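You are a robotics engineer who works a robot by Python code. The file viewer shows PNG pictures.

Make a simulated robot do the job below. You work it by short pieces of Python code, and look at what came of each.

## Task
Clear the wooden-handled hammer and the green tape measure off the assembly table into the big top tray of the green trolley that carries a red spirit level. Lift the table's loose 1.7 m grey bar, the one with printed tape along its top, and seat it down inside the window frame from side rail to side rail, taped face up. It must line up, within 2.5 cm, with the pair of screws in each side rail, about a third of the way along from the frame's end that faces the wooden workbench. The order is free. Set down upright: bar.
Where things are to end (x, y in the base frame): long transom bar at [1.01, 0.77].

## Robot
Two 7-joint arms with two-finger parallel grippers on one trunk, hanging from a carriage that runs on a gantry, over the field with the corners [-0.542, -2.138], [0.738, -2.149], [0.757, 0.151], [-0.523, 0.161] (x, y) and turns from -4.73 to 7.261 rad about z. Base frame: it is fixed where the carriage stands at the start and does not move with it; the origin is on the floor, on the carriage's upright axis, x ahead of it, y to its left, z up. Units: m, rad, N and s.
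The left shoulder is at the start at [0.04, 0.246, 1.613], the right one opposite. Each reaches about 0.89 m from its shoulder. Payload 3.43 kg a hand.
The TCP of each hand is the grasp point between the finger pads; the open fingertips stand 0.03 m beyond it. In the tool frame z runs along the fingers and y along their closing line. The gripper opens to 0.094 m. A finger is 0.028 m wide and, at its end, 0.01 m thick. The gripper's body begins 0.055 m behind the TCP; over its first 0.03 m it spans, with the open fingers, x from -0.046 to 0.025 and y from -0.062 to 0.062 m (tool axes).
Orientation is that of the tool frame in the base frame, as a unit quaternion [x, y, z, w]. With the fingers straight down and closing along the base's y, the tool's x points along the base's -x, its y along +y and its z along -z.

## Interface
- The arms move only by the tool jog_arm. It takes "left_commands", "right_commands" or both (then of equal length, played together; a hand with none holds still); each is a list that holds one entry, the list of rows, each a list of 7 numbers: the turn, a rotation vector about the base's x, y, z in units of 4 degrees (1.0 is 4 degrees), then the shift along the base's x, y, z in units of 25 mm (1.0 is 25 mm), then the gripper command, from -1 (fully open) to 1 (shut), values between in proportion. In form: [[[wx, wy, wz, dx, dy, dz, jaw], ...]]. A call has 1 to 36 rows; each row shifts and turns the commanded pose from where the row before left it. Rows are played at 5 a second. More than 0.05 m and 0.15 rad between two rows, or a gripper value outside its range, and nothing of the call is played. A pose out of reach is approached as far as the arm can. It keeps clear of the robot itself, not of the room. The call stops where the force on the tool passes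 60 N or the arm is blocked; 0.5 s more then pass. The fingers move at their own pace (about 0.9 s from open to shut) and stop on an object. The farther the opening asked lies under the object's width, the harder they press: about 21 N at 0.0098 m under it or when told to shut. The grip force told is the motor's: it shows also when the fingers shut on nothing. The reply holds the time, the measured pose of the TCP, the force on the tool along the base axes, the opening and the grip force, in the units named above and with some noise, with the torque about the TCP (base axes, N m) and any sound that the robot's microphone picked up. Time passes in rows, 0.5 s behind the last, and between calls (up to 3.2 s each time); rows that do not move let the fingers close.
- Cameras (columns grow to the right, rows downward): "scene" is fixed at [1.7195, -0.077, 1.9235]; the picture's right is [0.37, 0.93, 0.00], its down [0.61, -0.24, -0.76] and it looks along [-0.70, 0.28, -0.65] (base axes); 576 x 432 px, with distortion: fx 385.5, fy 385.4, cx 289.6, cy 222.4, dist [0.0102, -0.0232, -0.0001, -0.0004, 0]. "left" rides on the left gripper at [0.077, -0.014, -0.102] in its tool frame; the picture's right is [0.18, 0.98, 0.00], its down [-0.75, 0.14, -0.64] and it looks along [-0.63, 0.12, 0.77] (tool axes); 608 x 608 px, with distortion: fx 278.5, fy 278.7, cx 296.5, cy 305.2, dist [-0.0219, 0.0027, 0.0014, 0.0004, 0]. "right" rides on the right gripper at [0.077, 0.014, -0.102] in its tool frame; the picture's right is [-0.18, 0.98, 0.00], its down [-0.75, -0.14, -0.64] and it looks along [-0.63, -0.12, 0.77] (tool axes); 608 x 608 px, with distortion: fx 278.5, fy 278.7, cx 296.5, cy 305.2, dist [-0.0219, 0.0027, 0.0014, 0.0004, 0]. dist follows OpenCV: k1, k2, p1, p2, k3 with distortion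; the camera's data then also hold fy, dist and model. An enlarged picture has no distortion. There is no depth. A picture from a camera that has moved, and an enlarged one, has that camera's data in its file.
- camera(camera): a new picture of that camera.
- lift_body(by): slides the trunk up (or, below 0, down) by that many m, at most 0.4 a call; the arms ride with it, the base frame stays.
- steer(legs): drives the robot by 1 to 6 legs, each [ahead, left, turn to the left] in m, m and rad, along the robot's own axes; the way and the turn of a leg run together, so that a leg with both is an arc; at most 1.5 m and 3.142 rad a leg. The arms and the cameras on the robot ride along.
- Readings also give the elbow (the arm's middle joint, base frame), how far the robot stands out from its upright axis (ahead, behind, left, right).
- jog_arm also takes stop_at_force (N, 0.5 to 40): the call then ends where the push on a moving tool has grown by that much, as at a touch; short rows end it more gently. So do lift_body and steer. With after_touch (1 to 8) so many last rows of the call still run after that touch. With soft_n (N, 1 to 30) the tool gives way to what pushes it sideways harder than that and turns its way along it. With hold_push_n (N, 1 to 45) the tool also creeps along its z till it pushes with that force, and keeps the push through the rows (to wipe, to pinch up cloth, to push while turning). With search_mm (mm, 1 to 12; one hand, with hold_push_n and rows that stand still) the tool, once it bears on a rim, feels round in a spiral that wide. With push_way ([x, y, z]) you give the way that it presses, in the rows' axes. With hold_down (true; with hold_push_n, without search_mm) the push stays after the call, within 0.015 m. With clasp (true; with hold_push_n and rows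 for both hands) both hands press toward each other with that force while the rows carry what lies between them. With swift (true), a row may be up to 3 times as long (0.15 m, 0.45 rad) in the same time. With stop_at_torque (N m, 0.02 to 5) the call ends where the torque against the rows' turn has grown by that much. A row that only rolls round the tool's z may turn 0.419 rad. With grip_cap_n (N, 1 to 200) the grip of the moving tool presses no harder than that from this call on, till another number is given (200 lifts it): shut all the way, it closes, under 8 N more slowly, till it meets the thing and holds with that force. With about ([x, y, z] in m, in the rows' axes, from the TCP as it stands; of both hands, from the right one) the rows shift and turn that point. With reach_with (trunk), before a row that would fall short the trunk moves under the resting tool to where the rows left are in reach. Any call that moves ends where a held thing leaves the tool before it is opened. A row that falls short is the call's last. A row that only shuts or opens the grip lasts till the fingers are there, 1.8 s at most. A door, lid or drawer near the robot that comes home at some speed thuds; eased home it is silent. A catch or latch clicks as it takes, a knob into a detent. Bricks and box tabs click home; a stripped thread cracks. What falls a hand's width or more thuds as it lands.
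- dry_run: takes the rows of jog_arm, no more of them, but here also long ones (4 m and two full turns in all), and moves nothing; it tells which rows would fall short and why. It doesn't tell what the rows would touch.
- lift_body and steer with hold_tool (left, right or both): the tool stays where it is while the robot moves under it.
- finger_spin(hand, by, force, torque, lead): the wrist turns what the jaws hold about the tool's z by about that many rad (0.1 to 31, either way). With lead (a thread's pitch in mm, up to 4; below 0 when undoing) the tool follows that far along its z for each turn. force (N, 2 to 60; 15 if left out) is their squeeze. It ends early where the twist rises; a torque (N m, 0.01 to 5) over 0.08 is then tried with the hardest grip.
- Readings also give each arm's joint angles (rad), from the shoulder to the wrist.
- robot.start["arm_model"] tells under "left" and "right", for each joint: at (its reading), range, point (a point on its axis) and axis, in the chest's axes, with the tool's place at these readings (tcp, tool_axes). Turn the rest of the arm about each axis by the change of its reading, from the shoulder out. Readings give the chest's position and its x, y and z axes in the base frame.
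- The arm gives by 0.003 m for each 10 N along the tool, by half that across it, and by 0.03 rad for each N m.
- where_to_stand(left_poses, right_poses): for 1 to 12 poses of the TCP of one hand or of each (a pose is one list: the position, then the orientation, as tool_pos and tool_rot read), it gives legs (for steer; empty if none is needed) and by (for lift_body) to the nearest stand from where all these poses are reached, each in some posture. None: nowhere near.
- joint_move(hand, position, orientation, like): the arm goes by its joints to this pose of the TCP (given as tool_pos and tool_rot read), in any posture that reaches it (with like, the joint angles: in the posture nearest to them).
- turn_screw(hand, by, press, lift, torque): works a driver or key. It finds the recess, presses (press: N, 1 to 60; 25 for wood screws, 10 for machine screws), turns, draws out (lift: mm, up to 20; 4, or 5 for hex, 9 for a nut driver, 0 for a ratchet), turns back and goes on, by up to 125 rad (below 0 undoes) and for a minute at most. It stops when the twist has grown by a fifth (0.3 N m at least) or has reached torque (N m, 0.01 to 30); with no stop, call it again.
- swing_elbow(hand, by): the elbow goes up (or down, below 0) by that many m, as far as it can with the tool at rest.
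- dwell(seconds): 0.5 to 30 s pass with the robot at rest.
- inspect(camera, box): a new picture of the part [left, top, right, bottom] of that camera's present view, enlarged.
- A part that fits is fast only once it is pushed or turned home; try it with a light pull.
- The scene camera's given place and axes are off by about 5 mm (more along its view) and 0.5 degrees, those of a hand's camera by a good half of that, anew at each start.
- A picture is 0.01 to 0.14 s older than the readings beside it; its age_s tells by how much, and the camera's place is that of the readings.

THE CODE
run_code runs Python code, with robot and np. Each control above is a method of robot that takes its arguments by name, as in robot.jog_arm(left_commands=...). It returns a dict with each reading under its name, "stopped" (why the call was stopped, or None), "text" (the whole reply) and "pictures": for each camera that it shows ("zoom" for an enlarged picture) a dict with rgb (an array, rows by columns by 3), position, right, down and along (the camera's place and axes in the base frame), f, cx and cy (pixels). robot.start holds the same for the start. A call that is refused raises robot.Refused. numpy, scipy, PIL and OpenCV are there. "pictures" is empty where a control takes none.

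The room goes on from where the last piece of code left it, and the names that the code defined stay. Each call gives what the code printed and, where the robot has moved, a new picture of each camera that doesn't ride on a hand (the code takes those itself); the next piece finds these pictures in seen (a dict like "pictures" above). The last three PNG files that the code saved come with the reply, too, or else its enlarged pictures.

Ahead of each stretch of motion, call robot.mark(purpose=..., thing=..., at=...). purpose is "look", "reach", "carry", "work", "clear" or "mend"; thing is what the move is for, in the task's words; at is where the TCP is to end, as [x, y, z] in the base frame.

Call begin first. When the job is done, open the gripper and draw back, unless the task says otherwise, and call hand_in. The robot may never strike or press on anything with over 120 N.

Request:
begin()

```text
The code runs in /workdir/runs/start0.
t: 0.0
left_tool_pos: [0.253, 0.2993, 1.1515]
left_tool_rot: [0.0, 1.0, 0.0, 0.001]
left_ft_force: [-1.1, 0.2, -0.1]
left_ft_torque: [-0.01, 0.03, -0.02]
left_grip_width: 0.0939
left_grip_force: 0.1
left_joint angles: [-0.524, 0.035, 0.07, 2.274, 0.342, -1.766, -0.379]
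left_elbow: [-0.1006, 0.2592, 1.3054]
right_tool_pos: [0.534, 0.0313, 1.1794]
right_tool_rot: [0.0, 1.0, 0.0, 0.0]
right_ft_force: [0.0, -0.3, 0.4]
right_ft_torque: [0.0, 0.02, 0.03]
right_grip_width: 0.0941
right_grip_force: 0.0
right_joint angles: [0.492, -0.265, -0.407, 1.18, -0.15, -1.737, 0.628]
right_elbow: [0.2186, -0.1478, 1.3433]
trunk travel left (down, up): [-0.766, 0.015]
robot x, y, heading: [0.0007, 0.0011, 0.002]
stands out: [0.587, 0.165, 0.361, 0.316]
chest position: [0.0001, 0.0002, 1.6128]
chest axes: [[1.0, 0.0, 0.0], [0.0, 1.0, 0.0], [0.0, 0.0, 1.0]]
at 0 s; pictures: scene
```

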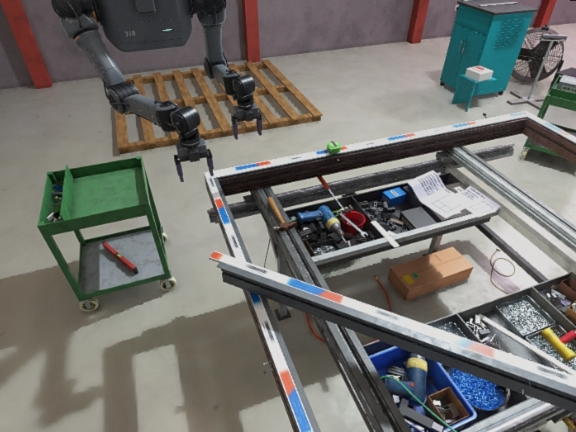

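```python
import numpy as np, cv2
from PIL import Image
print(robot.start.keys())
print(robot.start['arm_model'])
def save(p,name):
    Image.fromarray(p['rgb']).save(name)
P={}
for c in ['scene','left','right']:
    r=robot.camera(camera=c)
    p=r['pictures'][c]
    P[c+'0']=p
    print(c,{k:v for k,v in p.items() if k!='rgb'})
    im=Image.fromarray(p['rgb']); im=im.resize((im.width*2,im.height*2),Image.LANCZOS); im.save(c+'0.png')
```

```text
dict_keys(['stopped', 'text', 't', 'left_tool_pos', 'left_tool_rot', 'left_ft_force', 'left_ft_torque', 'left_grip_width', 'left_grip_force', 'left_joint angles', 'left_elbow', 'right_tool_pos', 'right_tool_rot', 'right_ft_force', 'right_ft_torque', 'right_grip_width', 'right_grip_force', 'right_joint angles', 'right_elbow', 'trunk travel left (down, up)', 'robot x, y, heading', 'stands out', 'chest position', 'chest axes', 'pictures', 'arm_model'])
{'left': {'at': [-0.5229, 0.03473, 0.06999, 2.27469, 0.34208, -1.76558, -0.37943], 'range': [[-1.15192, 2.96706], [-0.40143, 2.56563], [-2.56563, 2.56563], [0.03491, 2.51327], [-1.46608, 1.46608], [-2.00713, 2.00713], [-3.00197, 3.00197]], 'point': [[0.04, 0.1732, 0.0], [0.04, 0.2462, 0.0], [-0.0107, 0.2497, -0.088], [-0.102, 0.2601, -0.3088], [0.1818, 0.2711, -0.2879], [0.253, 0.2995, -0.2728], [0.253, 0.2995, -0.3278]], 'axis': [[0.0, -1.0, 0.0], [0.8664, 0.0, -0.4994], [0.4991, -0.0347, 0.8659], [0.0433, -0.997, -0.0649], [-0.1797, -0.0717, 0.9811], [0.3704, -0.9289, 0.0], [0.0, 0.0, 1.0]], 'slides': [False, False, False, False, False, False, False], 'tcp': [0.253, 0.2995, -0.4628], 'tool_axes': [[-1.0, 0.0001, 0.0], [0.0001, 1.0, 0.0], [0.0, 0.0, -1.0]]}, 'right': {'at': [0.49306, -0.26459, -0.40649, 1.18037, -0.14923, -1.73608, 0.62762], 'range': [[-1.15192, 2.96706], [-0.40143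, 2.56563], [-2.56563, 2.56563], [0.03491, 2.51327], [-1.46608, 1.46608], [-2.00713, 2.00713], [-3.00197, 3.00197]], 'point': [[0.04, -0.1732, 0.0], [0.04, -0.2462, 0.0], [0.0864, -0.2196, -0.0864], [0.2185, -0.1456, -0.2716], [0.4709, -0.0145, -0.2564], [0.5333, 0.0307, -0.2435], [0.5333, 0.0307, -0.2985]], 'axis': [[0.0, -1.0, 0.0], [-0.8809, 0.0, -0.4733], [0.4568, 0.2616, -0.8502], [0.462, -0.8865, -0.0245], [0.1332, 0.0966, -0.9864], [0.5873, -0.8094, 0.0], [0.0, 0.0, -1.0]], 'slides': [False, False, False, False, False, False, False], 'tcp': [0.5333, 0.0307, -0.4335], 'tool_axes': [[-1.0, 0.0, 0.0], [0.0, 1.0, 0.0], [0.0, 0.0, -1.0]]}}
scene {'position': array([ 1.7195, -0.077 ,  1.9235]), 'right': array([0.3657, 0.9307, 0.    ]), 'down': array([ 0.6084, -0.239 , -0.7568]), 'along': array([-0.7044,  0.2767, -0.6536]), 'f': 385.5, 'cx': 289.6, 'cy': 222.4, 'fy': 385.4, 'dist': array([ 0.0102, -0.0232, -0.0001, -0.0004,  0.    ]), 'model': 'radial', 'age_s': 0.021}
left {'position': array([0.177 , 0.2856, 1.2511]), 'right': array([-1.836e-01,  9.830e-01,  4.000e-04]), 'down': array([0.7526, 0.1403, 0.6434]), 'along': array([ 0.6323,  0.1185, -0.7656]), 'f': 278.5, 'cx': 296.5, 'cy': 305.2, 'fy': 278.7, 'dist': array([-0.0219,  0.0027,  0.0014,  0.0004,  0.    ]), 'model': 'radial', 'age_s': 0.04}
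right {'position': array([0.4552, 0.0458, 1.2819]), 'right': array([1.847e-01, 9.828e-01, 5.000e-04]), 'down': array([ 0.7527, -0.1417,  0.6429]), 'along': array([ 0.6318, -0.1184, -0.766 ]), 'f': 278.5, 'cx': 296.5, 'cy': 305.2, 'fy': 278.7, 'dist': array([-0.0219,  0.0027,  0.0014,  0.0004,  0.    ]), 'model': 'radial', 'age_s': 0.037}
at 0 s; pictures: scene0.png, left0.png, right0.png
```

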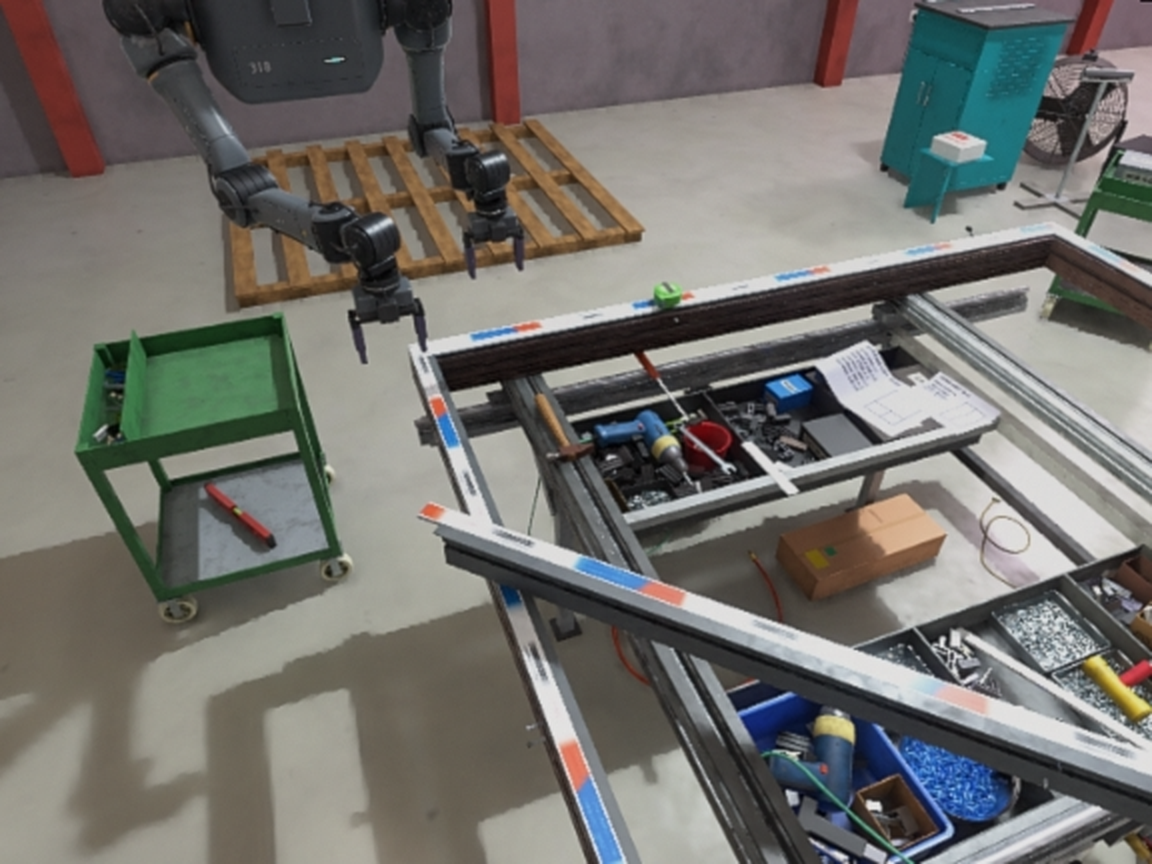

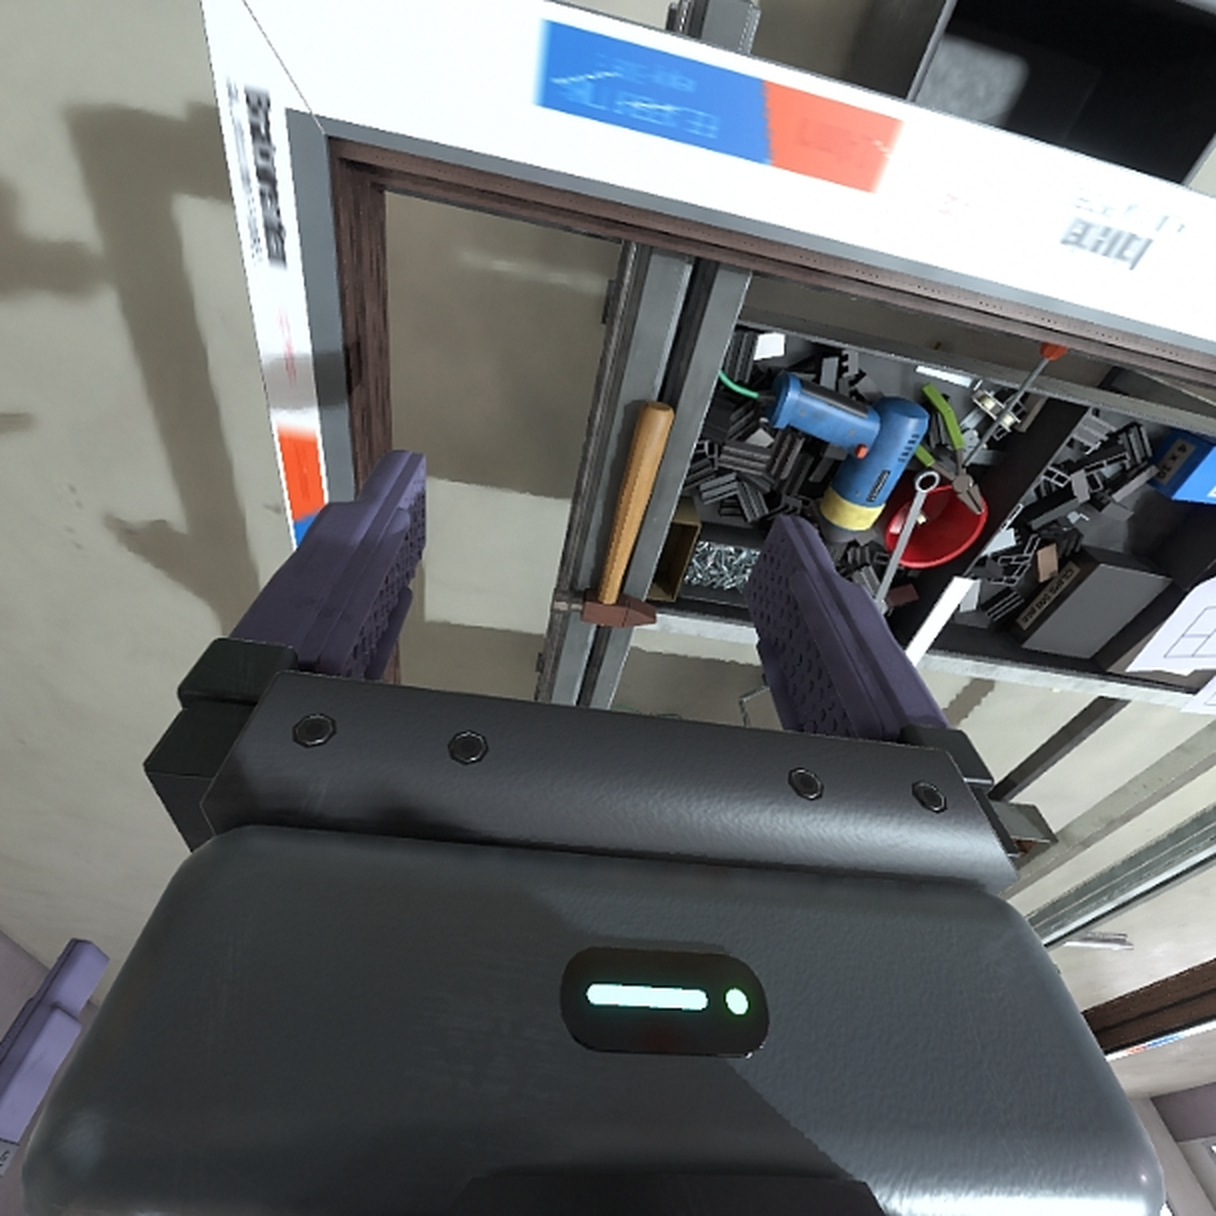

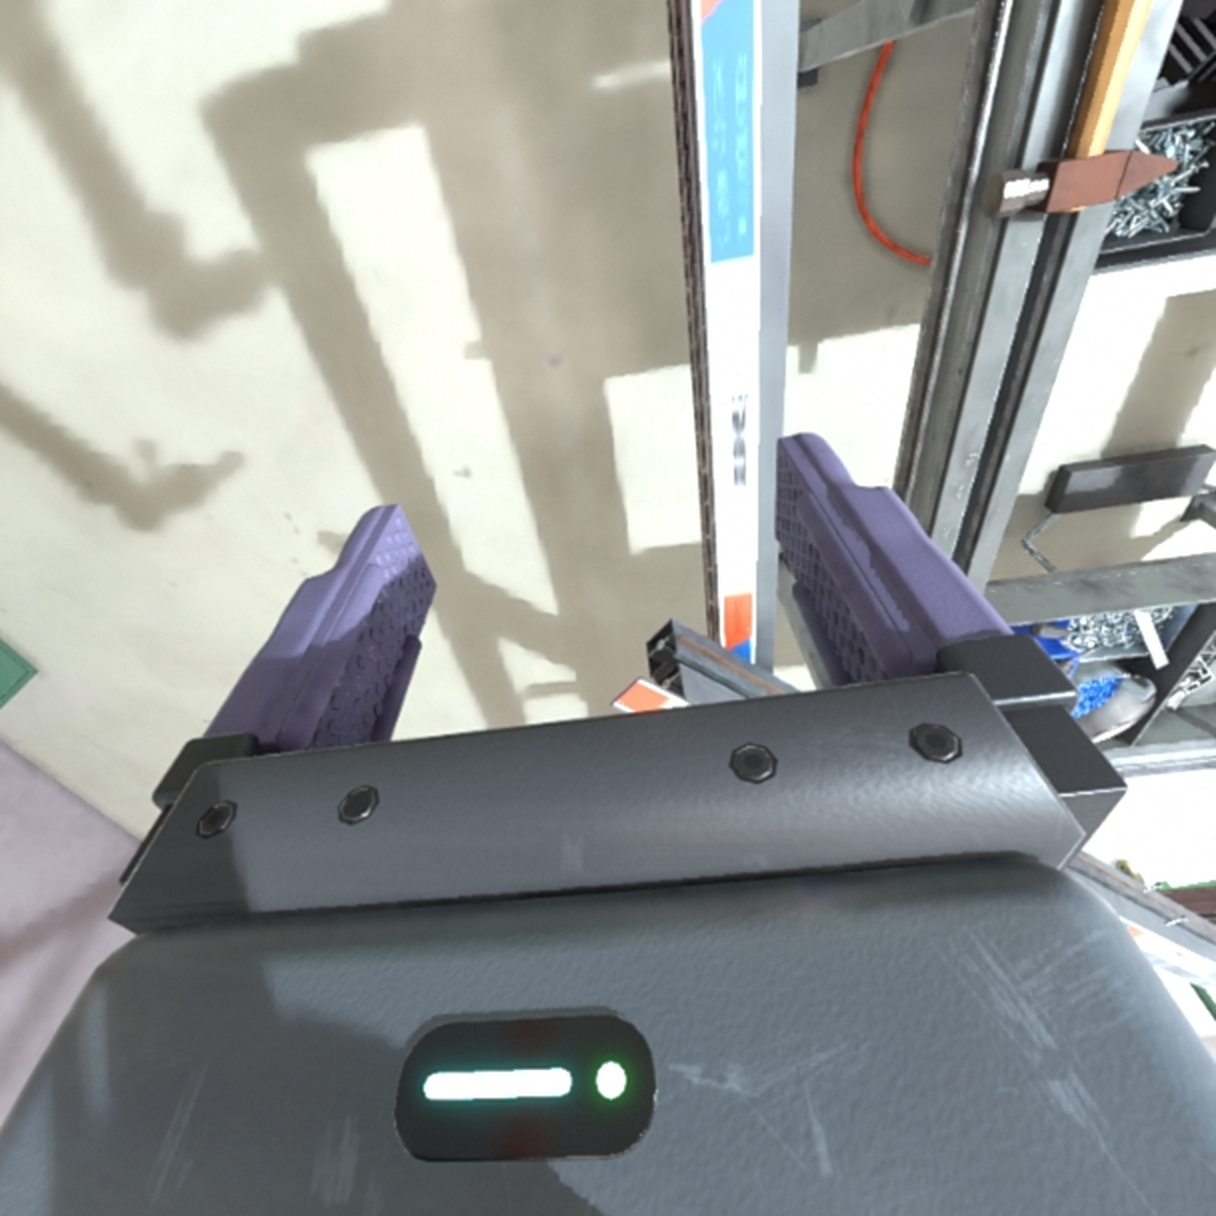

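```python
def zoom(cam,box,name):
    r=robot.inspect(camera=cam,box=box)
    p=r['pictures']['zoom']; P[name]=p; save(p,name+'.png')
    print(name,p['rgb'].shape,{k:v for k,v in p.items() if k!='rgb'})
    return p
zoom('scene',[195,230,315,320],'z_barend')
zoom('scene',[230,320,350,410],'z_screws')
zoom('scene',[30,140,190,320],'z_trolley')
```

```text
z_barend (435, 576, 3) {'position': array([ 1.7195, -0.077 ,  1.9235]), 'right': array([0.3657, 0.9307, 0.    ]), 'down': array([ 0.6084, -0.239 , -0.7568]), 'along': array([-0.7044,  0.2767, -0.6536]), 'f': 1851.1, 'cx': 453.8, 'cy': -35.1, 'age_s': 0.021}
z_screws (435, 576, 3) {'position': array([ 1.7195, -0.077 ,  1.9235]), 'right': array([0.3657, 0.9307, 0.    ]), 'down': array([ 0.6084, -0.239 , -0.7568]), 'along': array([-0.7044,  0.2767, -0.6536]), 'f': 1851.1, 'cx': 285.7, 'cy': -466.9, 'age_s': 0.021}
z_trolley (435, 576, 3) {'position': array([ 1.7195, -0.077 ,  1.9235]), 'right': array([0.3657, 0.9307, 0.    ]), 'down': array([ 0.6084, -0.239 , -0.7568]), 'along': array([-0.7044,  0.2767, -0.6536]), 'f': 931.8, 'cx': 718.2, 'cy': 199.0, 'age_s': 0.021}
at 0 s; pictures: z_barend.png, z_screws.png, z_trolley.png
```

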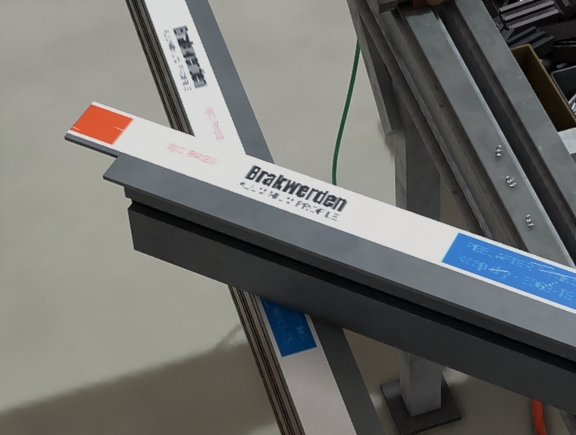

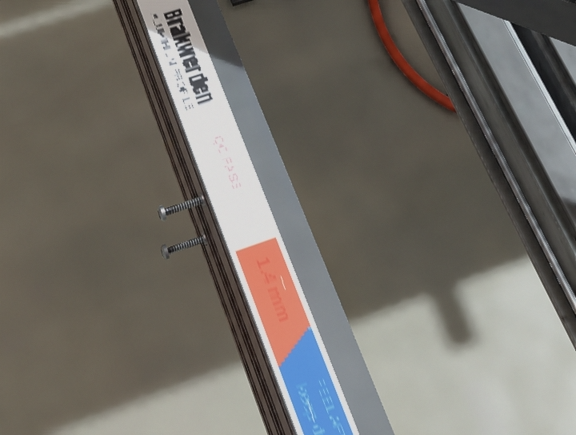

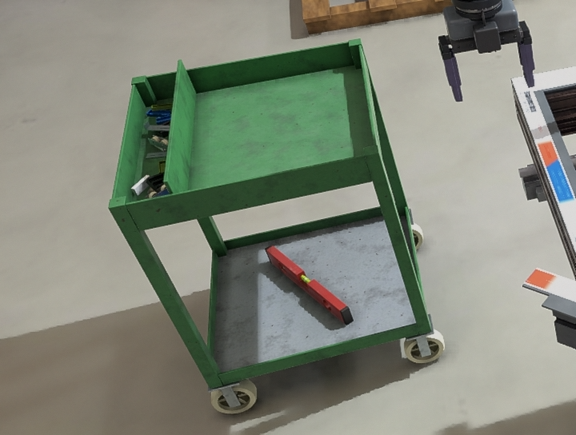

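```python
zoom('scene',[290,115,386,187],'z_tape')
zoom('scene',[235,175,331,247],'z_hammer')
zoom('scene',[436,300,576,410],'z_barmid')
```

```text
z_tape (435, 576, 3) {'position': array([ 1.7195, -0.077 ,  1.9235]), 'right': array([0.3657, 0.9307, 0.    ]), 'down': array([ 0.6084, -0.239 , -0.7568]), 'along': array([-0.7044,  0.2767, -0.6536]), 'f': 2314.7, 'cx': -2.6, 'cy': 646.1, 'age_s': 0.021}
z_hammer (435, 576, 3) {'position': array([ 1.7195, -0.077 ,  1.9235]), 'right': array([0.3657, 0.9307, 0.    ]), 'down': array([ 0.6084, -0.239 , -0.7568]), 'along': array([-0.7044,  0.2767, -0.6536]), 'f': 2312.7, 'cx': 327.3, 'cy': 285.8, 'age_s': 0.021}
z_barmid (435, 576, 3) {'position': array([ 1.7195, -0.077 ,  1.9235]), 'right': array([0.3657, 0.9307, 0.    ]), 'down': array([ 0.6084, -0.239 , -0.7568]), 'along': array([-0.7044,  0.2767, -0.6536]), 'f': 1504.2, 'cx': -560.9, 'cy': -302.9, 'age_s': 0.021}
at 0 s; pictures: z_tape.png, z_hammer.png, z_barmid.png
```

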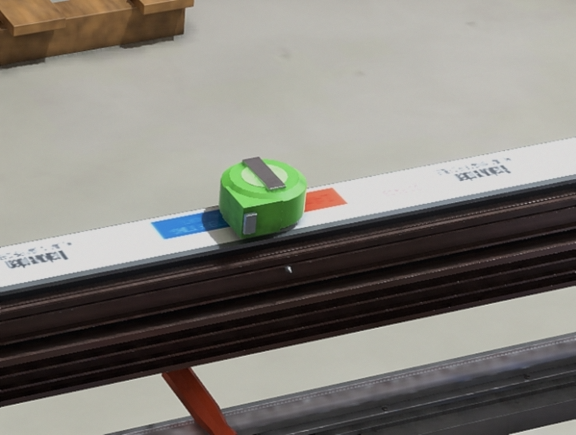

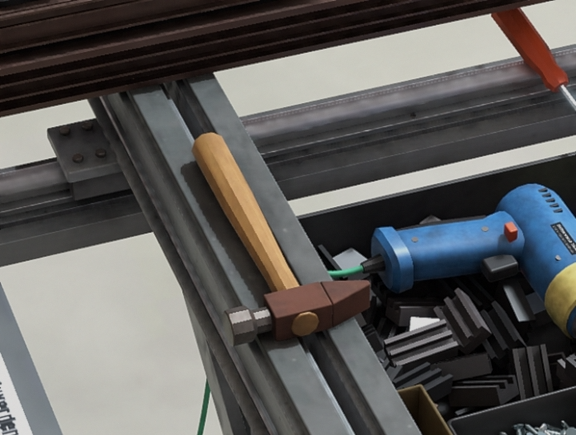

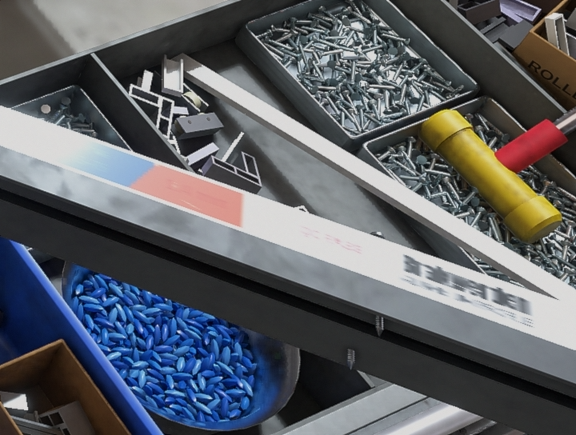

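```python
zoom('right',[290,270,410,390],'zr_barend')
zoom('right',[500,400,608,540],'zr_far')
zoom('left',[480,400,608,560],'zl_far')
```

```text
zr_barend (608, 608, 3) {'position': array([0.4552, 0.0458, 1.2819]), 'right': array([1.847e-01, 9.828e-01, 5.000e-04]), 'down': array([ 0.7527, -0.1417,  0.6429]), 'along': array([ 0.6318, -0.1184, -0.766 ]), 'f': 1405.1, 'cx': 32.9, 'cy': 178.6, 'age_s': 0.037}
zr_far (608, 608, 3) {'position': array([0.4552, 0.0458, 1.2819]), 'right': array([1.847e-01, 9.828e-01, 5.000e-04]), 'down': array([ 0.7527, -0.1417,  0.6429]), 'along': array([ 0.6318, -0.1184, -0.766 ]), 'f': 1163.0, 'cx': -755.1, 'cy': -399.3, 'age_s': 0.037}
zl_far (608, 608, 3) {'position': array([0.177 , 0.2856, 1.2511]), 'right': array([-1.836e-01,  9.830e-01,  4.000e-04]), 'down': array([0.7526, 0.1403, 0.6434]), 'along': array([ 0.6323,  0.1185, -0.7656]), 'f': 1016.2, 'cx': -583.1, 'cy': -348.3, 'age_s': 0.04}
at 0 s; pictures: zr_barend.png, zr_far.png, zl_far.png
```

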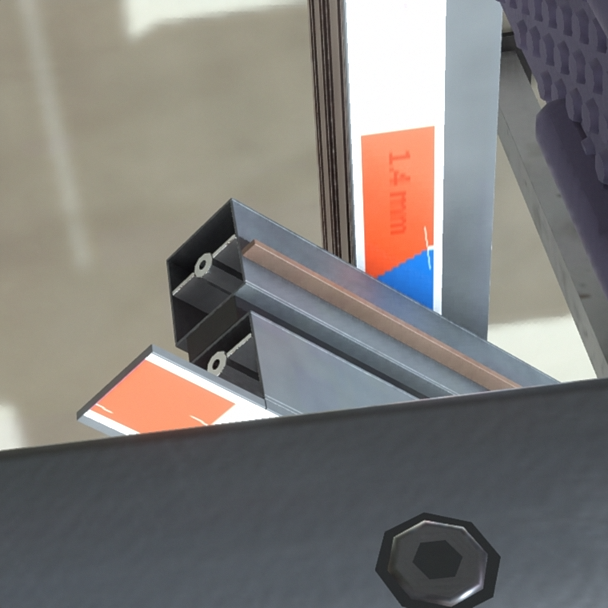

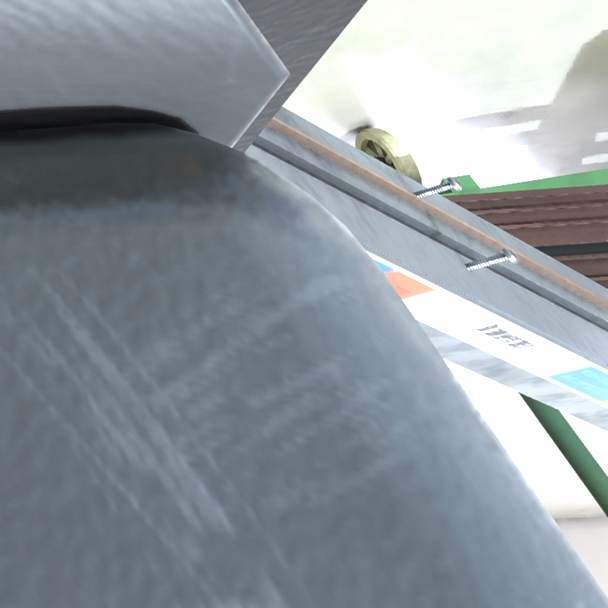

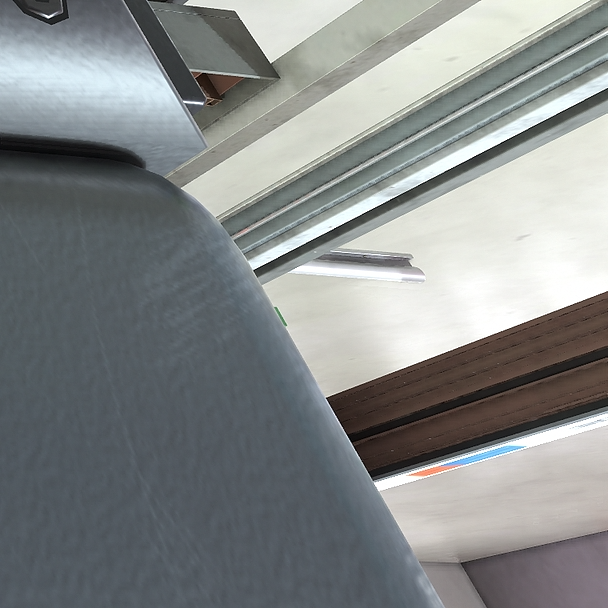

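```python
def ray(p,u,v):
    if 'dist' in p:
        K=np.array([[p['f'],0,p['cx']],[0,p.get('fy',p['f']),p['cy']],[0,0,1]])
        x,y=cv2.undistortPoints(np.array([[[u,v]]],float),K,np.array(p['dist']))[0,0]
    else:
        x,y=(u-p['cx'])/p['f'],(v-p['cy'])/p['f']
    d=x*np.array(p['right'])+y*np.array(p['down'])+np.array(p['along'])
    return np.array(p['position']),d/np.linalg.norm(d)
def onz(p,u,v,z):
    if isinstance(p,str): p=P[p]
    o,d=ray(p,u,v); return o+d*(z-o[2])/d[2]
def tri(*obs):
    A=np.zeros((3,3));b=np.zeros(3);R=[]
    for n,u,v in obs:
        o,d=ray(P[n],u,v);M=np.eye(3)-np.outer(d,d);A+=M;b+=M@o;R.append((o,M))
    x=np.linalg.solve(A,b)
    return x.round(4),[round(float(np.linalg.norm(M@(x-o))),4) for o,M in R]
def proj(p,X):
    if isinstance(p,str): p=P[p]
    d=np.array(X)-p['position'];x=d@p['right']/(d@p['along']);y=d@p['down']/(d@p['along'])
    if 'dist' in p:
        k1,k2,p1,p2,k3=p['dist'];r2=x*x+y*y;s=1+k1*r2+k2*r2*r2
        x,y=x*s+2*p1*x*y+p2*(r2+2*x*x),y*s+p1*(r2+2*y*y)+2*p2*x*y
    return np.array([p['cx']+p['f']*x,p['cy']+p.get('fy',p['f'])*y])
np.set_printoptions(precision=4,suppress=True)
zoom('scene',[190,155,286,227],'z_corner')
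zoom('left',[90,0,470,290],'zl_corner')
zoom('right',[320,0,608,200],'zr_hammer')
```

```text
z_corner (435, 576, 3) {'position': array([ 1.7195, -0.077 ,  1.9235]), 'right': array([0.3657, 0.9307, 0.    ]), 'down': array([ 0.6084, -0.239 , -0.7568]), 'along': array([-0.7044,  0.2767, -0.6536]), 'f': 2314.7, 'cx': 597.7, 'cy': 405.9, 'age_s': 0.021}
zl_corner (608, 608, 3) {'position': array([0.177 , 0.2856, 1.2511]), 'right': array([-0.1836,  0.983 ,  0.0004]), 'down': array([0.7526, 0.1403, 0.6434]), 'along': array([ 0.6323,  0.1185, -0.7656]), 'f': 430.6, 'cx': 331.2, 'cy': 504.5, 'age_s': 0.04}
zr_hammer (608, 608, 3) {'position': array([0.4552, 0.0458, 1.2819]), 'right': array([0.1847, 0.9828, 0.0005]), 'down': array([ 0.7527, -0.1417,  0.6429]), 'along': array([ 0.6318, -0.1184, -0.766 ]), 'f': 562.5, 'cx': -47.8, 'cy': 659.1, 'age_s': 0.037}
at 0 s; pictures: z_corner.png, zl_corner.png, zr_hammer.png
```

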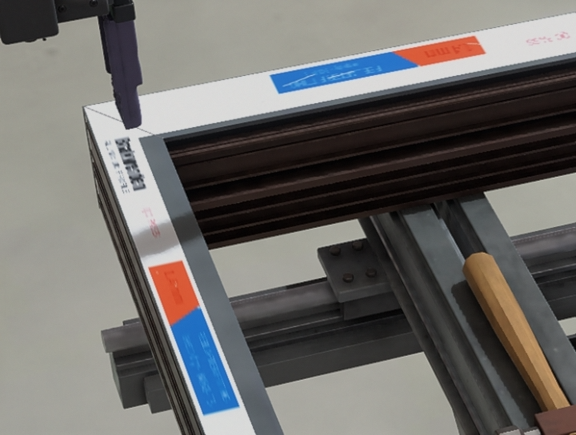

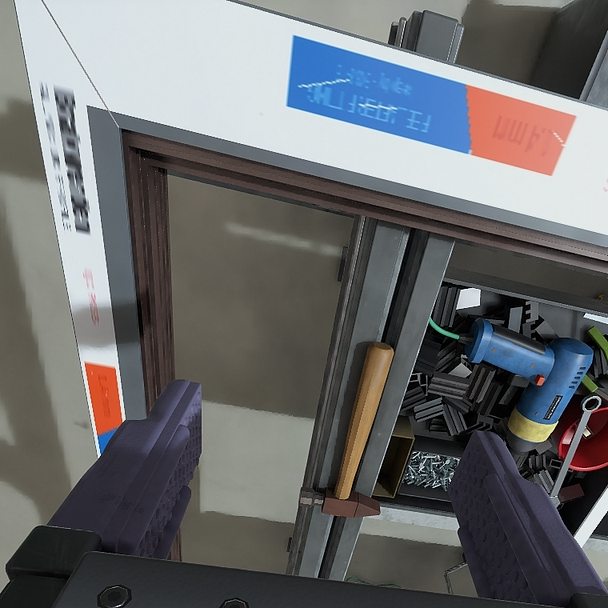

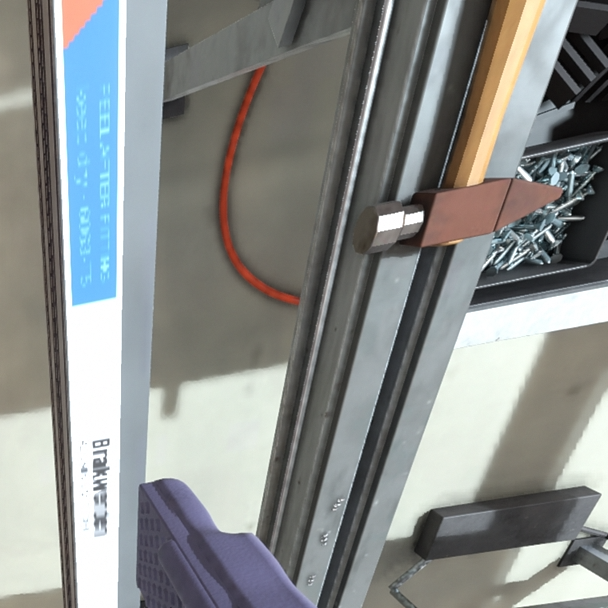

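```python
print('end rail blue a',tri(('z_corner',270,75),('zl_corner',293,36)))
print('end rail blue b',tri(('z_corner',276,94),('zl_corner',287,106)))
print('end rail or a',tri(('z_corner',476,36),('zl_corner',577,116)))
print('end rail or b',tri(('z_corner',486,54),('zl_corner',553,176)))
print('inner corner',tri(('z_corner',163,139),('zl_corner',121,128)))
print('tape inner corner',tri(('z_corner',138,138),('zl_corner',87,106)))
print('side or a',tri(('z_corner',148,267),('zl_corner',84,362)))
print('side or b',tri(('z_corner',182,260),('zl_corner',114,366)))
print('side blue a',tri(('z_corner',203,415),('zr_hammer',73,305)))
print('side blue b',tri(('z_corner',240,406),('zr_hammer',116,297)))
print('lip a',tri(('z_barend',93,101),('zr_barend',152,351)))
print('lip b',tri(('z_barend',65,135),('zr_barend',79,419)))
print('hammer handle end',tri(('z_hammer',207,138),('zl_corner',381,346)))
print('hammer head corner (top, -x,-y)',tri(('z_hammer',264,294),('zr_hammer',441,193)))
print('hammer head corner (top, +x,-y)',tri(('z_hammer',275,319),('zr_hammer',422,247)))
print('hammer peen',tri(('z_hammer',370,284),('zr_hammer',562,191)))
print('screws on table rail',tri(('z_barend',498,152),('zr_hammer',338,505)),tri(('z_barend',511,182),('zr_hammer',325,539)),tri(('z_barend',530,221),('zr_hammer',311,580)))
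```

```text
end rail blue a (array([0.1366, 0.2579, 0.9   ]), [0.0014, 0.0014])
end rail blue b (array([0.1652, 0.2565, 0.8994]), [0.0001, 0.0001])
end rail or a (array([0.137 , 0.4338, 0.8959]), [0.0021, 0.0021])
end rail or b (array([0.1668, 0.433 , 0.8965]), [0.0012, 0.0012])
inner corner (array([0.1939, 0.1573, 0.8989]), [0.0, 0.0])
tape inner corner (array([0.1873, 0.139 , 0.9002]), [0.0001, 0.0001])
side or a (array([0.3525, 0.1087, 0.8995]), [0.0001, 0.0001])
side or b (array([0.352 , 0.1332, 0.8988]), [0.0006, 0.0006])
side blue a (array([0.5207, 0.1063, 0.8938]), [0.0002, 0.0002])
side blue b (array([0.5213, 0.1316, 0.8941]), [0.0006, 0.0006])
lip a (array([0.7633, 0.0243, 0.9958]), [0.0004, 0.0004])
lip b (array([ 0.7892, -0.0016,  0.9961]), [0.0006, 0.0006])
hammer handle end (array([0.323 , 0.3667, 0.8145]), [0.0025, 0.0025])
hammer head corner (top, -x,-y) (array([0.516 , 0.3482, 0.8165]), [0.0028, 0.0028])
hammer head corner (top, +x,-y) (array([0.5439, 0.3464, 0.8157]), [0.0028, 0.0028])
hammer peen (array([0.5298, 0.4261, 0.813 ]), [0.0029, 0.0029])
screws on table rail (array([0.7395, 0.3494, 0.7967]), [0.0023, 0.0023]) (array([0.7742, 0.3465, 0.7961]), [0.002, 0.002]) (array([0.8196, 0.3435, 0.7969]), [0.0015, 0.0015])
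at 0 s; pictures: none, as the robot has not moved
```

```python
zf=0.897; zb=0.996
zoom('scene',[480,90,576,162],'z_farcorner')
for n,u,v,l in [('z_corner',84,107,'outer corner'),('z_corner',163,139,'inner corner'),('z_corner',265,432,'inner edge'),('z_corner',205,432,'outer edge'),
   ('z_barend',143,0,'outer'),('z_barend',207,0,'inner'),('z_barend',382,432,'inner'),('z_barend',306,432,'outer'),
   ('z_screws',133,0,'outer'),('z_screws',219,0,'inner'),('z_screws',293,432,'outer'),('z_screws',394,432,'inner'),('z_screws',358,432,'tape edge'),
   ('z_tape',0,292,'end inner'),('z_tape',575,174,'end inner'),('z_tape',0,247,'end outer'),('z_tape',575,139,'end outer'),
   ('zr_hammer',168,0,'inner R'),('zr_hammer',147,470,'inner R'),('zr_hammer',52,0,'outer R'),('zr_hammer',78,600,'outer R'),('zr_barend',501,20,'inner R'),('zr_barend',488,335,'inner R'),('zr_barend',344,0,'outer R'),('zr_barend',356,260,'outer R'),
   ('zl_corner',121,128,'inner L'),('zl_corner',146,410,'inner L'),('zl_corner',607,259,'end inner L')]:
    print(l,onz(n,u,v,zf))
print('bar')
for n,u,v,l in [('z_barend',93,101,'lip -x'),('z_barend',65,135,'lip +x'),('z_barend',118,155,'lip root'),('z_barend',103,174,'flange corner'),('z_barend',575,265,'-x edge'),('z_barend',575,323,'tape +x edge'),('z_barend',575,357,'flange edge'),
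  ('z_barmid',0,106,'-x edge'),('z_barmid',540,293,'-x edge'),('z_barmid',0,146,'tape edge'),('z_barmid',575,354,'tape edge'),('z_barmid',0,174,'flange'),('z_barmid',575,388,'flange')]:
    print(l,onz(n,u,v,zb))
for z in [0.88,0.87,0.86,0.85,0.84,0.83,0.82]:
    print(z,onz('z_screws',203,201,z),onz('z_screws',206,238,z), onz('z_screws',162,213,z),onz('z_screws',165,251,z))
```

```text
z_farcorner (435, 576, 3) {'position': array([ 1.7195, -0.077 ,  1.9235]), 'right': array([0.3657, 0.9307, 0.    ]), 'down': array([ 0.6084, -0.239 , -0.7568]), 'along': array([-0.7044,  0.2767, -0.6536]), 'f': 2277.4, 'cx': -1124.3, 'cy': 788.6, 'age_s': 0.021}
outer corner [0.1238 0.1095 0.897 ]
inner corner [0.1911 0.1577 0.897 ]
inner edge [0.5566 0.1404 0.897 ]
outer edge [0.5419 0.103  0.897 ]
outer [0.5604 0.1011 0.897 ]
inner [0.5798 0.1506 0.897 ]
inner [1.0327 0.1421 0.897 ]
outer [1.0145 0.0957 0.897 ]
outer [1.0131 0.0927 0.897 ]
inner [1.0338 0.1453 0.897 ]
outer [1.3098 0.0882 0.897 ]
inner [1.3299 0.1392 0.897 ]
tape edge [1.3227 0.121  0.897 ]
end inner [0.1982 0.5229 0.897 ]
end inner [0.2037 1.0697 0.897 ]
end outer [0.1322 0.5489 0.897 ]
end outer [0.1488 1.1042 0.897 ]
inner R [0.4098 0.1534 0.897 ]
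inner R [0.6287 0.1515 0.897 ]
outer R [0.4001 0.102  0.897 ]
outer R [0.7295 0.0995 0.897 ]
inner R [0.7345 0.1491 0.897 ]
inner R [0.8851 0.1479 0.897 ]
outer R [0.7172 0.099  0.897 ]
outer R [0.8344 0.0983 0.897 ]
inner L [0.194  0.1566 0.897 ]
inner L [0.3902 0.1548 0.897 ]
end inner L [0.2038 0.4946 0.897 ]
bar
lip -x [0.7636 0.0246 0.996 ]
lip +x [ 0.7892 -0.001   0.996 ]
lip root [0.8212 0.0287 0.996 ]
flange corner [0.8348 0.015  0.996 ]
-x edge [1.0243 0.2801 0.996 ]
tape +x edge [1.0671 0.2608 0.996 ]
flange edge [1.0909 0.2501 0.996 ]
-x edge [1.2849 0.5261 0.996 ]
-x edge [1.5291 0.7627 0.996 ]
tape edge [1.3119 0.5056 0.996 ]
tape edge [1.5663 0.7478 0.996 ]
flange [1.3301 0.4918 0.996 ]
flange [1.5817 0.7287 0.996 ]
0.88 [1.1551 0.0907 0.88  ] [1.1783 0.0843 0.88  ] [1.1534 0.0649 0.88  ] [1.1771 0.0589 0.88  ]
0.87 [1.1497 0.0923 0.87  ] [1.1731 0.0859 0.87  ] [1.148  0.0663 0.87  ] [1.1719 0.0602 0.87  ]
0.86 [1.1443 0.0939 0.86  ] [1.1679 0.0874 0.86  ] [1.1426 0.0677 0.86  ] [1.1667 0.0615 0.86  ]
0.85 [1.1389 0.0955 0.85  ] [1.1627 0.089  0.85  ] [1.1371 0.069  0.85  ] [1.1615 0.0628 0.85  ]
0.84 [1.1334 0.0971 0.84  ] [1.1575 0.0905 0.84  ] [1.1317 0.0704 0.84  ] [1.1563 0.0641 0.84  ]
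0.83 [1.128  0.0987 0.83  ] [1.1523 0.0921 0.83  ] [1.1263 0.0717 0.83  ] [1.1511 0.0654 0.83  ]
0.82 [1.1226 0.1003 0.82  ] [1.1472 0.0936 0.82  ] [1.1209 0.0731 0.82  ] [1.1459 0.0667 0.82  ]
at 0 s; pictures: z_farcorner.png
```

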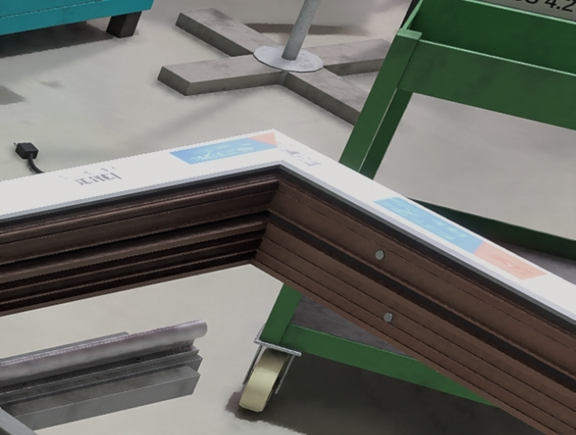

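```python
for z in [0.897,0.89,0.905]:
  for n,u,v,l in [('z_farcorner',281,164,'inner corner'),('z_farcorner',275,129,'outer corner'),('z_farcorner',575,322,'inner'),('z_farcorner',575,283,'outer')]:
    print(l,onz(n,u,v,z))
print(onz('zl_far',380,479,zf),onz('zl_far',607,405,zf),onz('zl_far',384,490,zf),onz('zl_far',607,423,zf))
for X in [[1.01,0.77,0.897],[1.01,0.1,0.87],[1.15,0.1,0.87]]:
    print(X,proj('scene0',X),proj('right0',X))
zoom('scene',[225,280,321,352],'z_side2')
zoom('scene',[260,360,356,432],'z_side3')
zoom('scene',[195,185,291,257],'z_side1')
```

```text
inner corner [0.2337 2.0323 0.897 ]
outer corner [0.1696 2.0917 0.897 ]
inner [0.5743 2.0234 0.897 ]
outer [0.5217 2.0881 0.897 ]
inner corner [0.2236 2.0467 0.89  ]
outer corner [0.159  2.1065 0.89  ]
inner [0.5665 2.0377 0.89  ]
outer [0.5136 2.1029 0.89  ]
inner corner [0.2453 2.0159 0.905 ]
outer corner [0.1817 2.0748 0.905 ]
inner [0.5833 2.007  0.905 ]
outer [0.5311 2.0712 0.905 ]
[1.7479 1.9934 0.897 ] [1.3752 1.9735 0.897 ] [1.8057 2.0523 0.897 ] [1.4416 2.0462 0.897 ]
[1.01, 0.77, 0.897] [434.7725 261.5803] [688.5214 338.5547]
[1.01, 0.1, 0.87] [260.0554 323.1712] [362.0849 366.4622]
[1.15, 0.1, 0.87] [274.8292 360.7786] [363.8782 398.3505]
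z_side2 (435, 576, 3) {'position': array([ 1.7195, -0.077 ,  1.9235]), 'right': array([0.3657, 0.9307, 0.    ]), 'down': array([ 0.6084, -0.239 , -0.7568]), 'along': array([-0.7044,  0.2767, -0.6536]), 'f': 2314.7, 'cx': 387.5, 'cy': -344.3, 'age_s': 0.021}
z_side3 (435, 576, 3) {'position': array([ 1.7195, -0.077 ,  1.9235]), 'right': array([0.3657, 0.9307, 0.    ]), 'down': array([ 0.6084, -0.239 , -0.7568]), 'along': array([-0.7044,  0.2767, -0.6536]), 'f': 2314.7, 'cx': 177.3, 'cy': -824.4, 'age_s': 0.021}
z_side1 (435, 576, 3) {'position': array([ 1.7195, -0.077 ,  1.9235]), 'right': array([0.3657, 0.9307, 0.    ]), 'down': array([ 0.6084, -0.239 , -0.7568]), 'along': array([-0.7044,  0.2767, -0.6536]), 'f': 2314.7, 'cx': 567.5, 'cy': 225.9, 'age_s': 0.021}
at 0 s; pictures: z_side2.png, z_side3.png, z_side1.png
```

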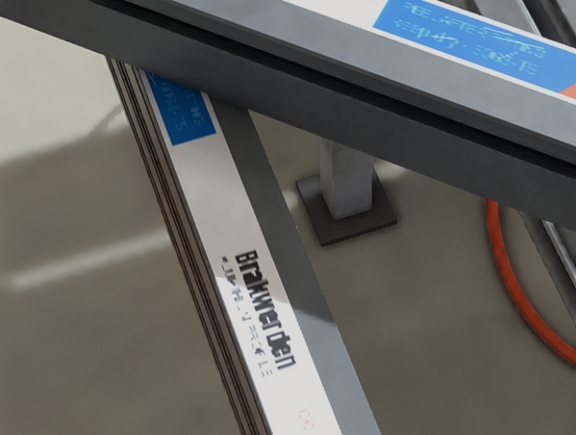

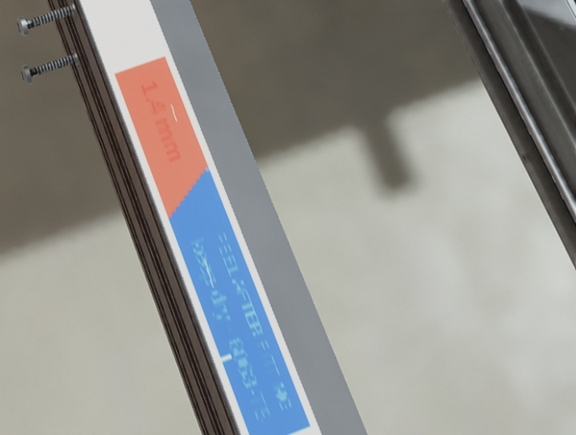

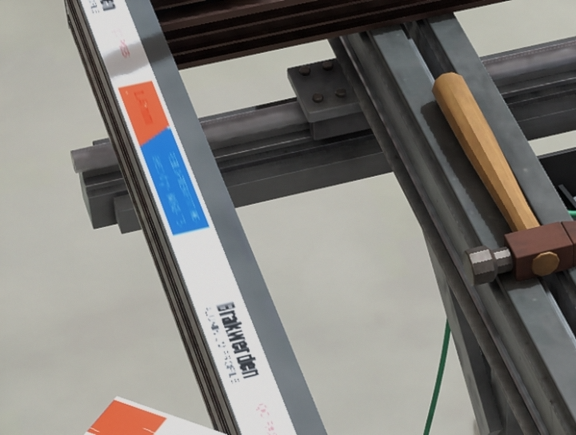

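```python
zoom('scene',[30,150,160,245],'z_tray')
zoom('scene',[60,225,190,320],'z_wheels')
zoom('scene',[40,0,280,180],'z_robot')
print('tape top',onz('z_tape',264,175,0.935),onz('z_tape',264,175,0.94))
def onx(p,u,v,x):
    o,d=ray(P[p],u,v); return o+d*(x-o[0])/d[0]
def ony(p,u,v,y):
    o,d=ray(P[p],u,v); return o+d*(y-o[1])/d[1]
print('screw tip',onx('z_tape',289,269,0.197),onx('z_tape',289,269,0.19))
```

```text
z_tray (435, 576, 3) {'position': array([ 1.7195, -0.077 ,  1.9235]), 'right': array([0.3657, 0.9307, 0.    ]), 'down': array([ 0.6084, -0.239 , -0.7568]), 'along': array([-0.7044,  0.2767, -0.6536]), 'f': 1706.6, 'cx': 1148.9, 'cy': 327.7, 'age_s': 0.021}
z_wheels (435, 576, 3) {'position': array([ 1.7195, -0.077 ,  1.9235]), 'right': array([0.3657, 0.9307, 0.    ]), 'down': array([ 0.6084, -0.239 , -0.7568]), 'along': array([-0.7044,  0.2767, -0.6536]), 'f': 1708.8, 'cx': 1016.9, 'cy': -4.7, 'age_s': 0.021}
z_robot (435, 576, 3) {'position': array([ 1.7195, -0.077 ,  1.9235]), 'right': array([0.3657, 0.9307, 0.    ]), 'down': array([ 0.6084, -0.239 , -0.7568]), 'along': array([-0.7044,  0.2767, -0.6536]), 'f': 920.8, 'cx': 598.8, 'cy': 535.1, 'age_s': 0.021}
tape top [0.164  0.7789 0.935 ] [0.1719 0.7745 0.94  ]
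screw tip [0.197  0.7931 0.8576] [0.19   0.7971 0.8527]
at 0 s; pictures: z_tray.png, z_wheels.png, z_robot.png
```

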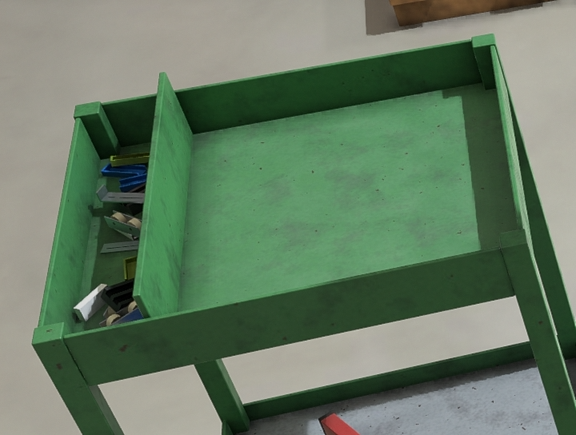

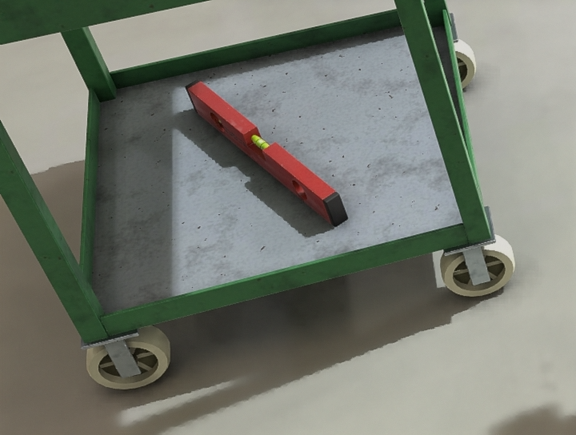

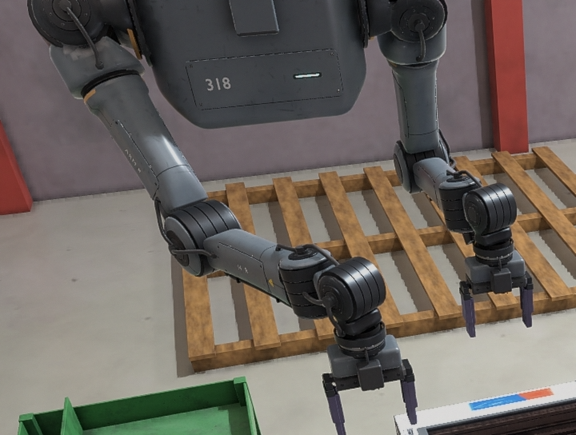

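```python
print('wheel',onz('z_wheels',130,389,0),onz('z_wheels',478,296,0))
print('wheel diam',onz('z_wheels',87,370,0.06),onz('z_wheels',170,355,0.06))
def vert(pb,n,u,v):
    o,d=ray(P[n],u,v); t=((pb[:2]-o[:2])@d[:2])/(d[:2]@d[:2]); return o+t*d
for zb_ in [0.13,0.15,0.17]:
    a=onz('z_wheels',82,340,zb_); b=onz('z_wheels',491,240,zb_)
    print(a,vert(a,'z_tray',32,345),b,vert(b,'z_tray',526,243))
for z in [0.80,0.83]:
    print([onz('z_tray',u,v,z) for u,v in [(32,345),(526,243),(494,34),(75,106)]])
# tray floor: back wall
c=onz('z_tray',330,64,0.81); print('back rim',c, 'floor',onx('z_tray',330,109,c[0]))
print('divider base',onz('z_tray',193,134,0.72),onz('z_tray',179,310,0.72))
print('right cam trolley',[onz('right0',18,336,z) for z in [0.8,0.15,0]])
print('trunk bottom',onx('z_robot',275,123,0.10),onx('z_robot',275,123,0.13),onx('z_robot',275,123,0.06))
from scipy.spatial.transform import Rotation as Rot
AM=robot.start['arm_model']
def fk(hand,q,full=False):
    m=AM[hand]; R=np.eye(3); t=np.zeros(3); pts=[]
    for i in range(7):
        a=np.array(m['axis'][i]);a=a/np.linalg.norm(a);p=np.array(m['point'][i])
        pts.append(R@p+t)
        Ri=Rot.from_rotvec(a*(q[i]-m['at'][i])).as_matrix()
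        t=R@(p-Ri@p)+t; R=R@Ri
    tcp=R@np.array(m['tcp'])+t; A=R@np.array(m['tool_axes']).T
    return (tcp,A,np.array(pts)) if full else (tcp,A)
for h in ['left','right']:
    print(fk(h,[0]*7,True))
```

```text
wheel [-0.0322 -0.6843  0.    ] [-0.0228 -0.2209  0.    ]
wheel diam [-0.0313 -0.7186  0.06  ] [-0.0172 -0.6154  0.06  ]
[-0.0195 -0.7014  0.13  ] [-0.0205 -0.6984  0.6962] [ 0.0017 -0.1805  0.13  ] [ 0.0015 -0.1782  0.7043]
[-0.0001 -0.6945  0.15  ] [-0.0011 -0.6915  0.7099] [ 0.0208 -0.1793  0.15  ] [ 0.0207 -0.1771  0.7179]
[ 0.0193 -0.6875  0.17  ] [ 0.0183 -0.6846  0.7236] [ 0.04   -0.1782  0.17  ] [ 0.0399 -0.1759  0.7315]
[array([ 0.1266, -0.6459,  0.8   ]), array([ 0.1364, -0.1703,  0.8   ]), array([-0.3187, -0.1614,  0.8   ]), array([-0.3312, -0.6393,  0.8   ])]
[array([ 0.1691, -0.6307,  0.83  ]), array([ 0.1786, -0.1678,  0.83  ]), array([-0.2643, -0.1592,  0.83  ]), array([-0.2765, -0.6243,  0.83  ])]
back rim [-0.3012 -0.3529  0.81  ] floor [-0.3012 -0.3708  0.7493]
divider base [-0.3544 -0.538   0.72  ] [ 0.0076 -0.5425  0.72  ]
right cam trolley [array([ 0.8206, -0.7434,  0.8   ]), array([ 1.3135, -1.8079,  0.15  ]), array([ 1.4272, -2.0536,  0.    ])]
trunk bottom [0.1    0.0056 1.4621] [0.13   0.0041 1.4706] [0.06   0.0077 1.4507]
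(array([ 0.04  ,  0.2462, -0.8899]), array([[-1.    ,  0.0001,  0.0001],
       [ 0.0001,  1.    , -0.0001],
       [-0.0001, -0.0001, -1.    ]]), array([[ 0.04  ,  0.1732,  0.    ],
       [ 0.04  ,  0.2462,  0.    ],
       [ 0.04  ,  0.2462, -0.1016],
       [ 0.0713,  0.2462, -0.3387],
       [ 0.04  ,  0.2462, -0.6218],
       [ 0.04  ,  0.2462, -0.6999],
       [ 0.04  ,  0.2462, -0.7549]]))
(array([ 0.04  , -0.2462, -0.89  ]), array([[-1.    ,  0.    , -0.    ],
       [ 0.    ,  1.    ,  0.0001],
       [ 0.    ,  0.0001, -1.    ]]), array([[ 0.04  , -0.1732,  0.    ],
       [ 0.04  , -0.2462,  0.    ],
       [ 0.04  , -0.2462, -0.1016],
       [ 0.0712, -0.2461, -0.3388],
       [ 0.0399, -0.2461, -0.6219],
       [ 0.04  , -0.2462, -0.7   ],
       [ 0.04  , -0.2462, -0.755 ]]))
at 0 s; pictures: none, as the robot has not moved
```

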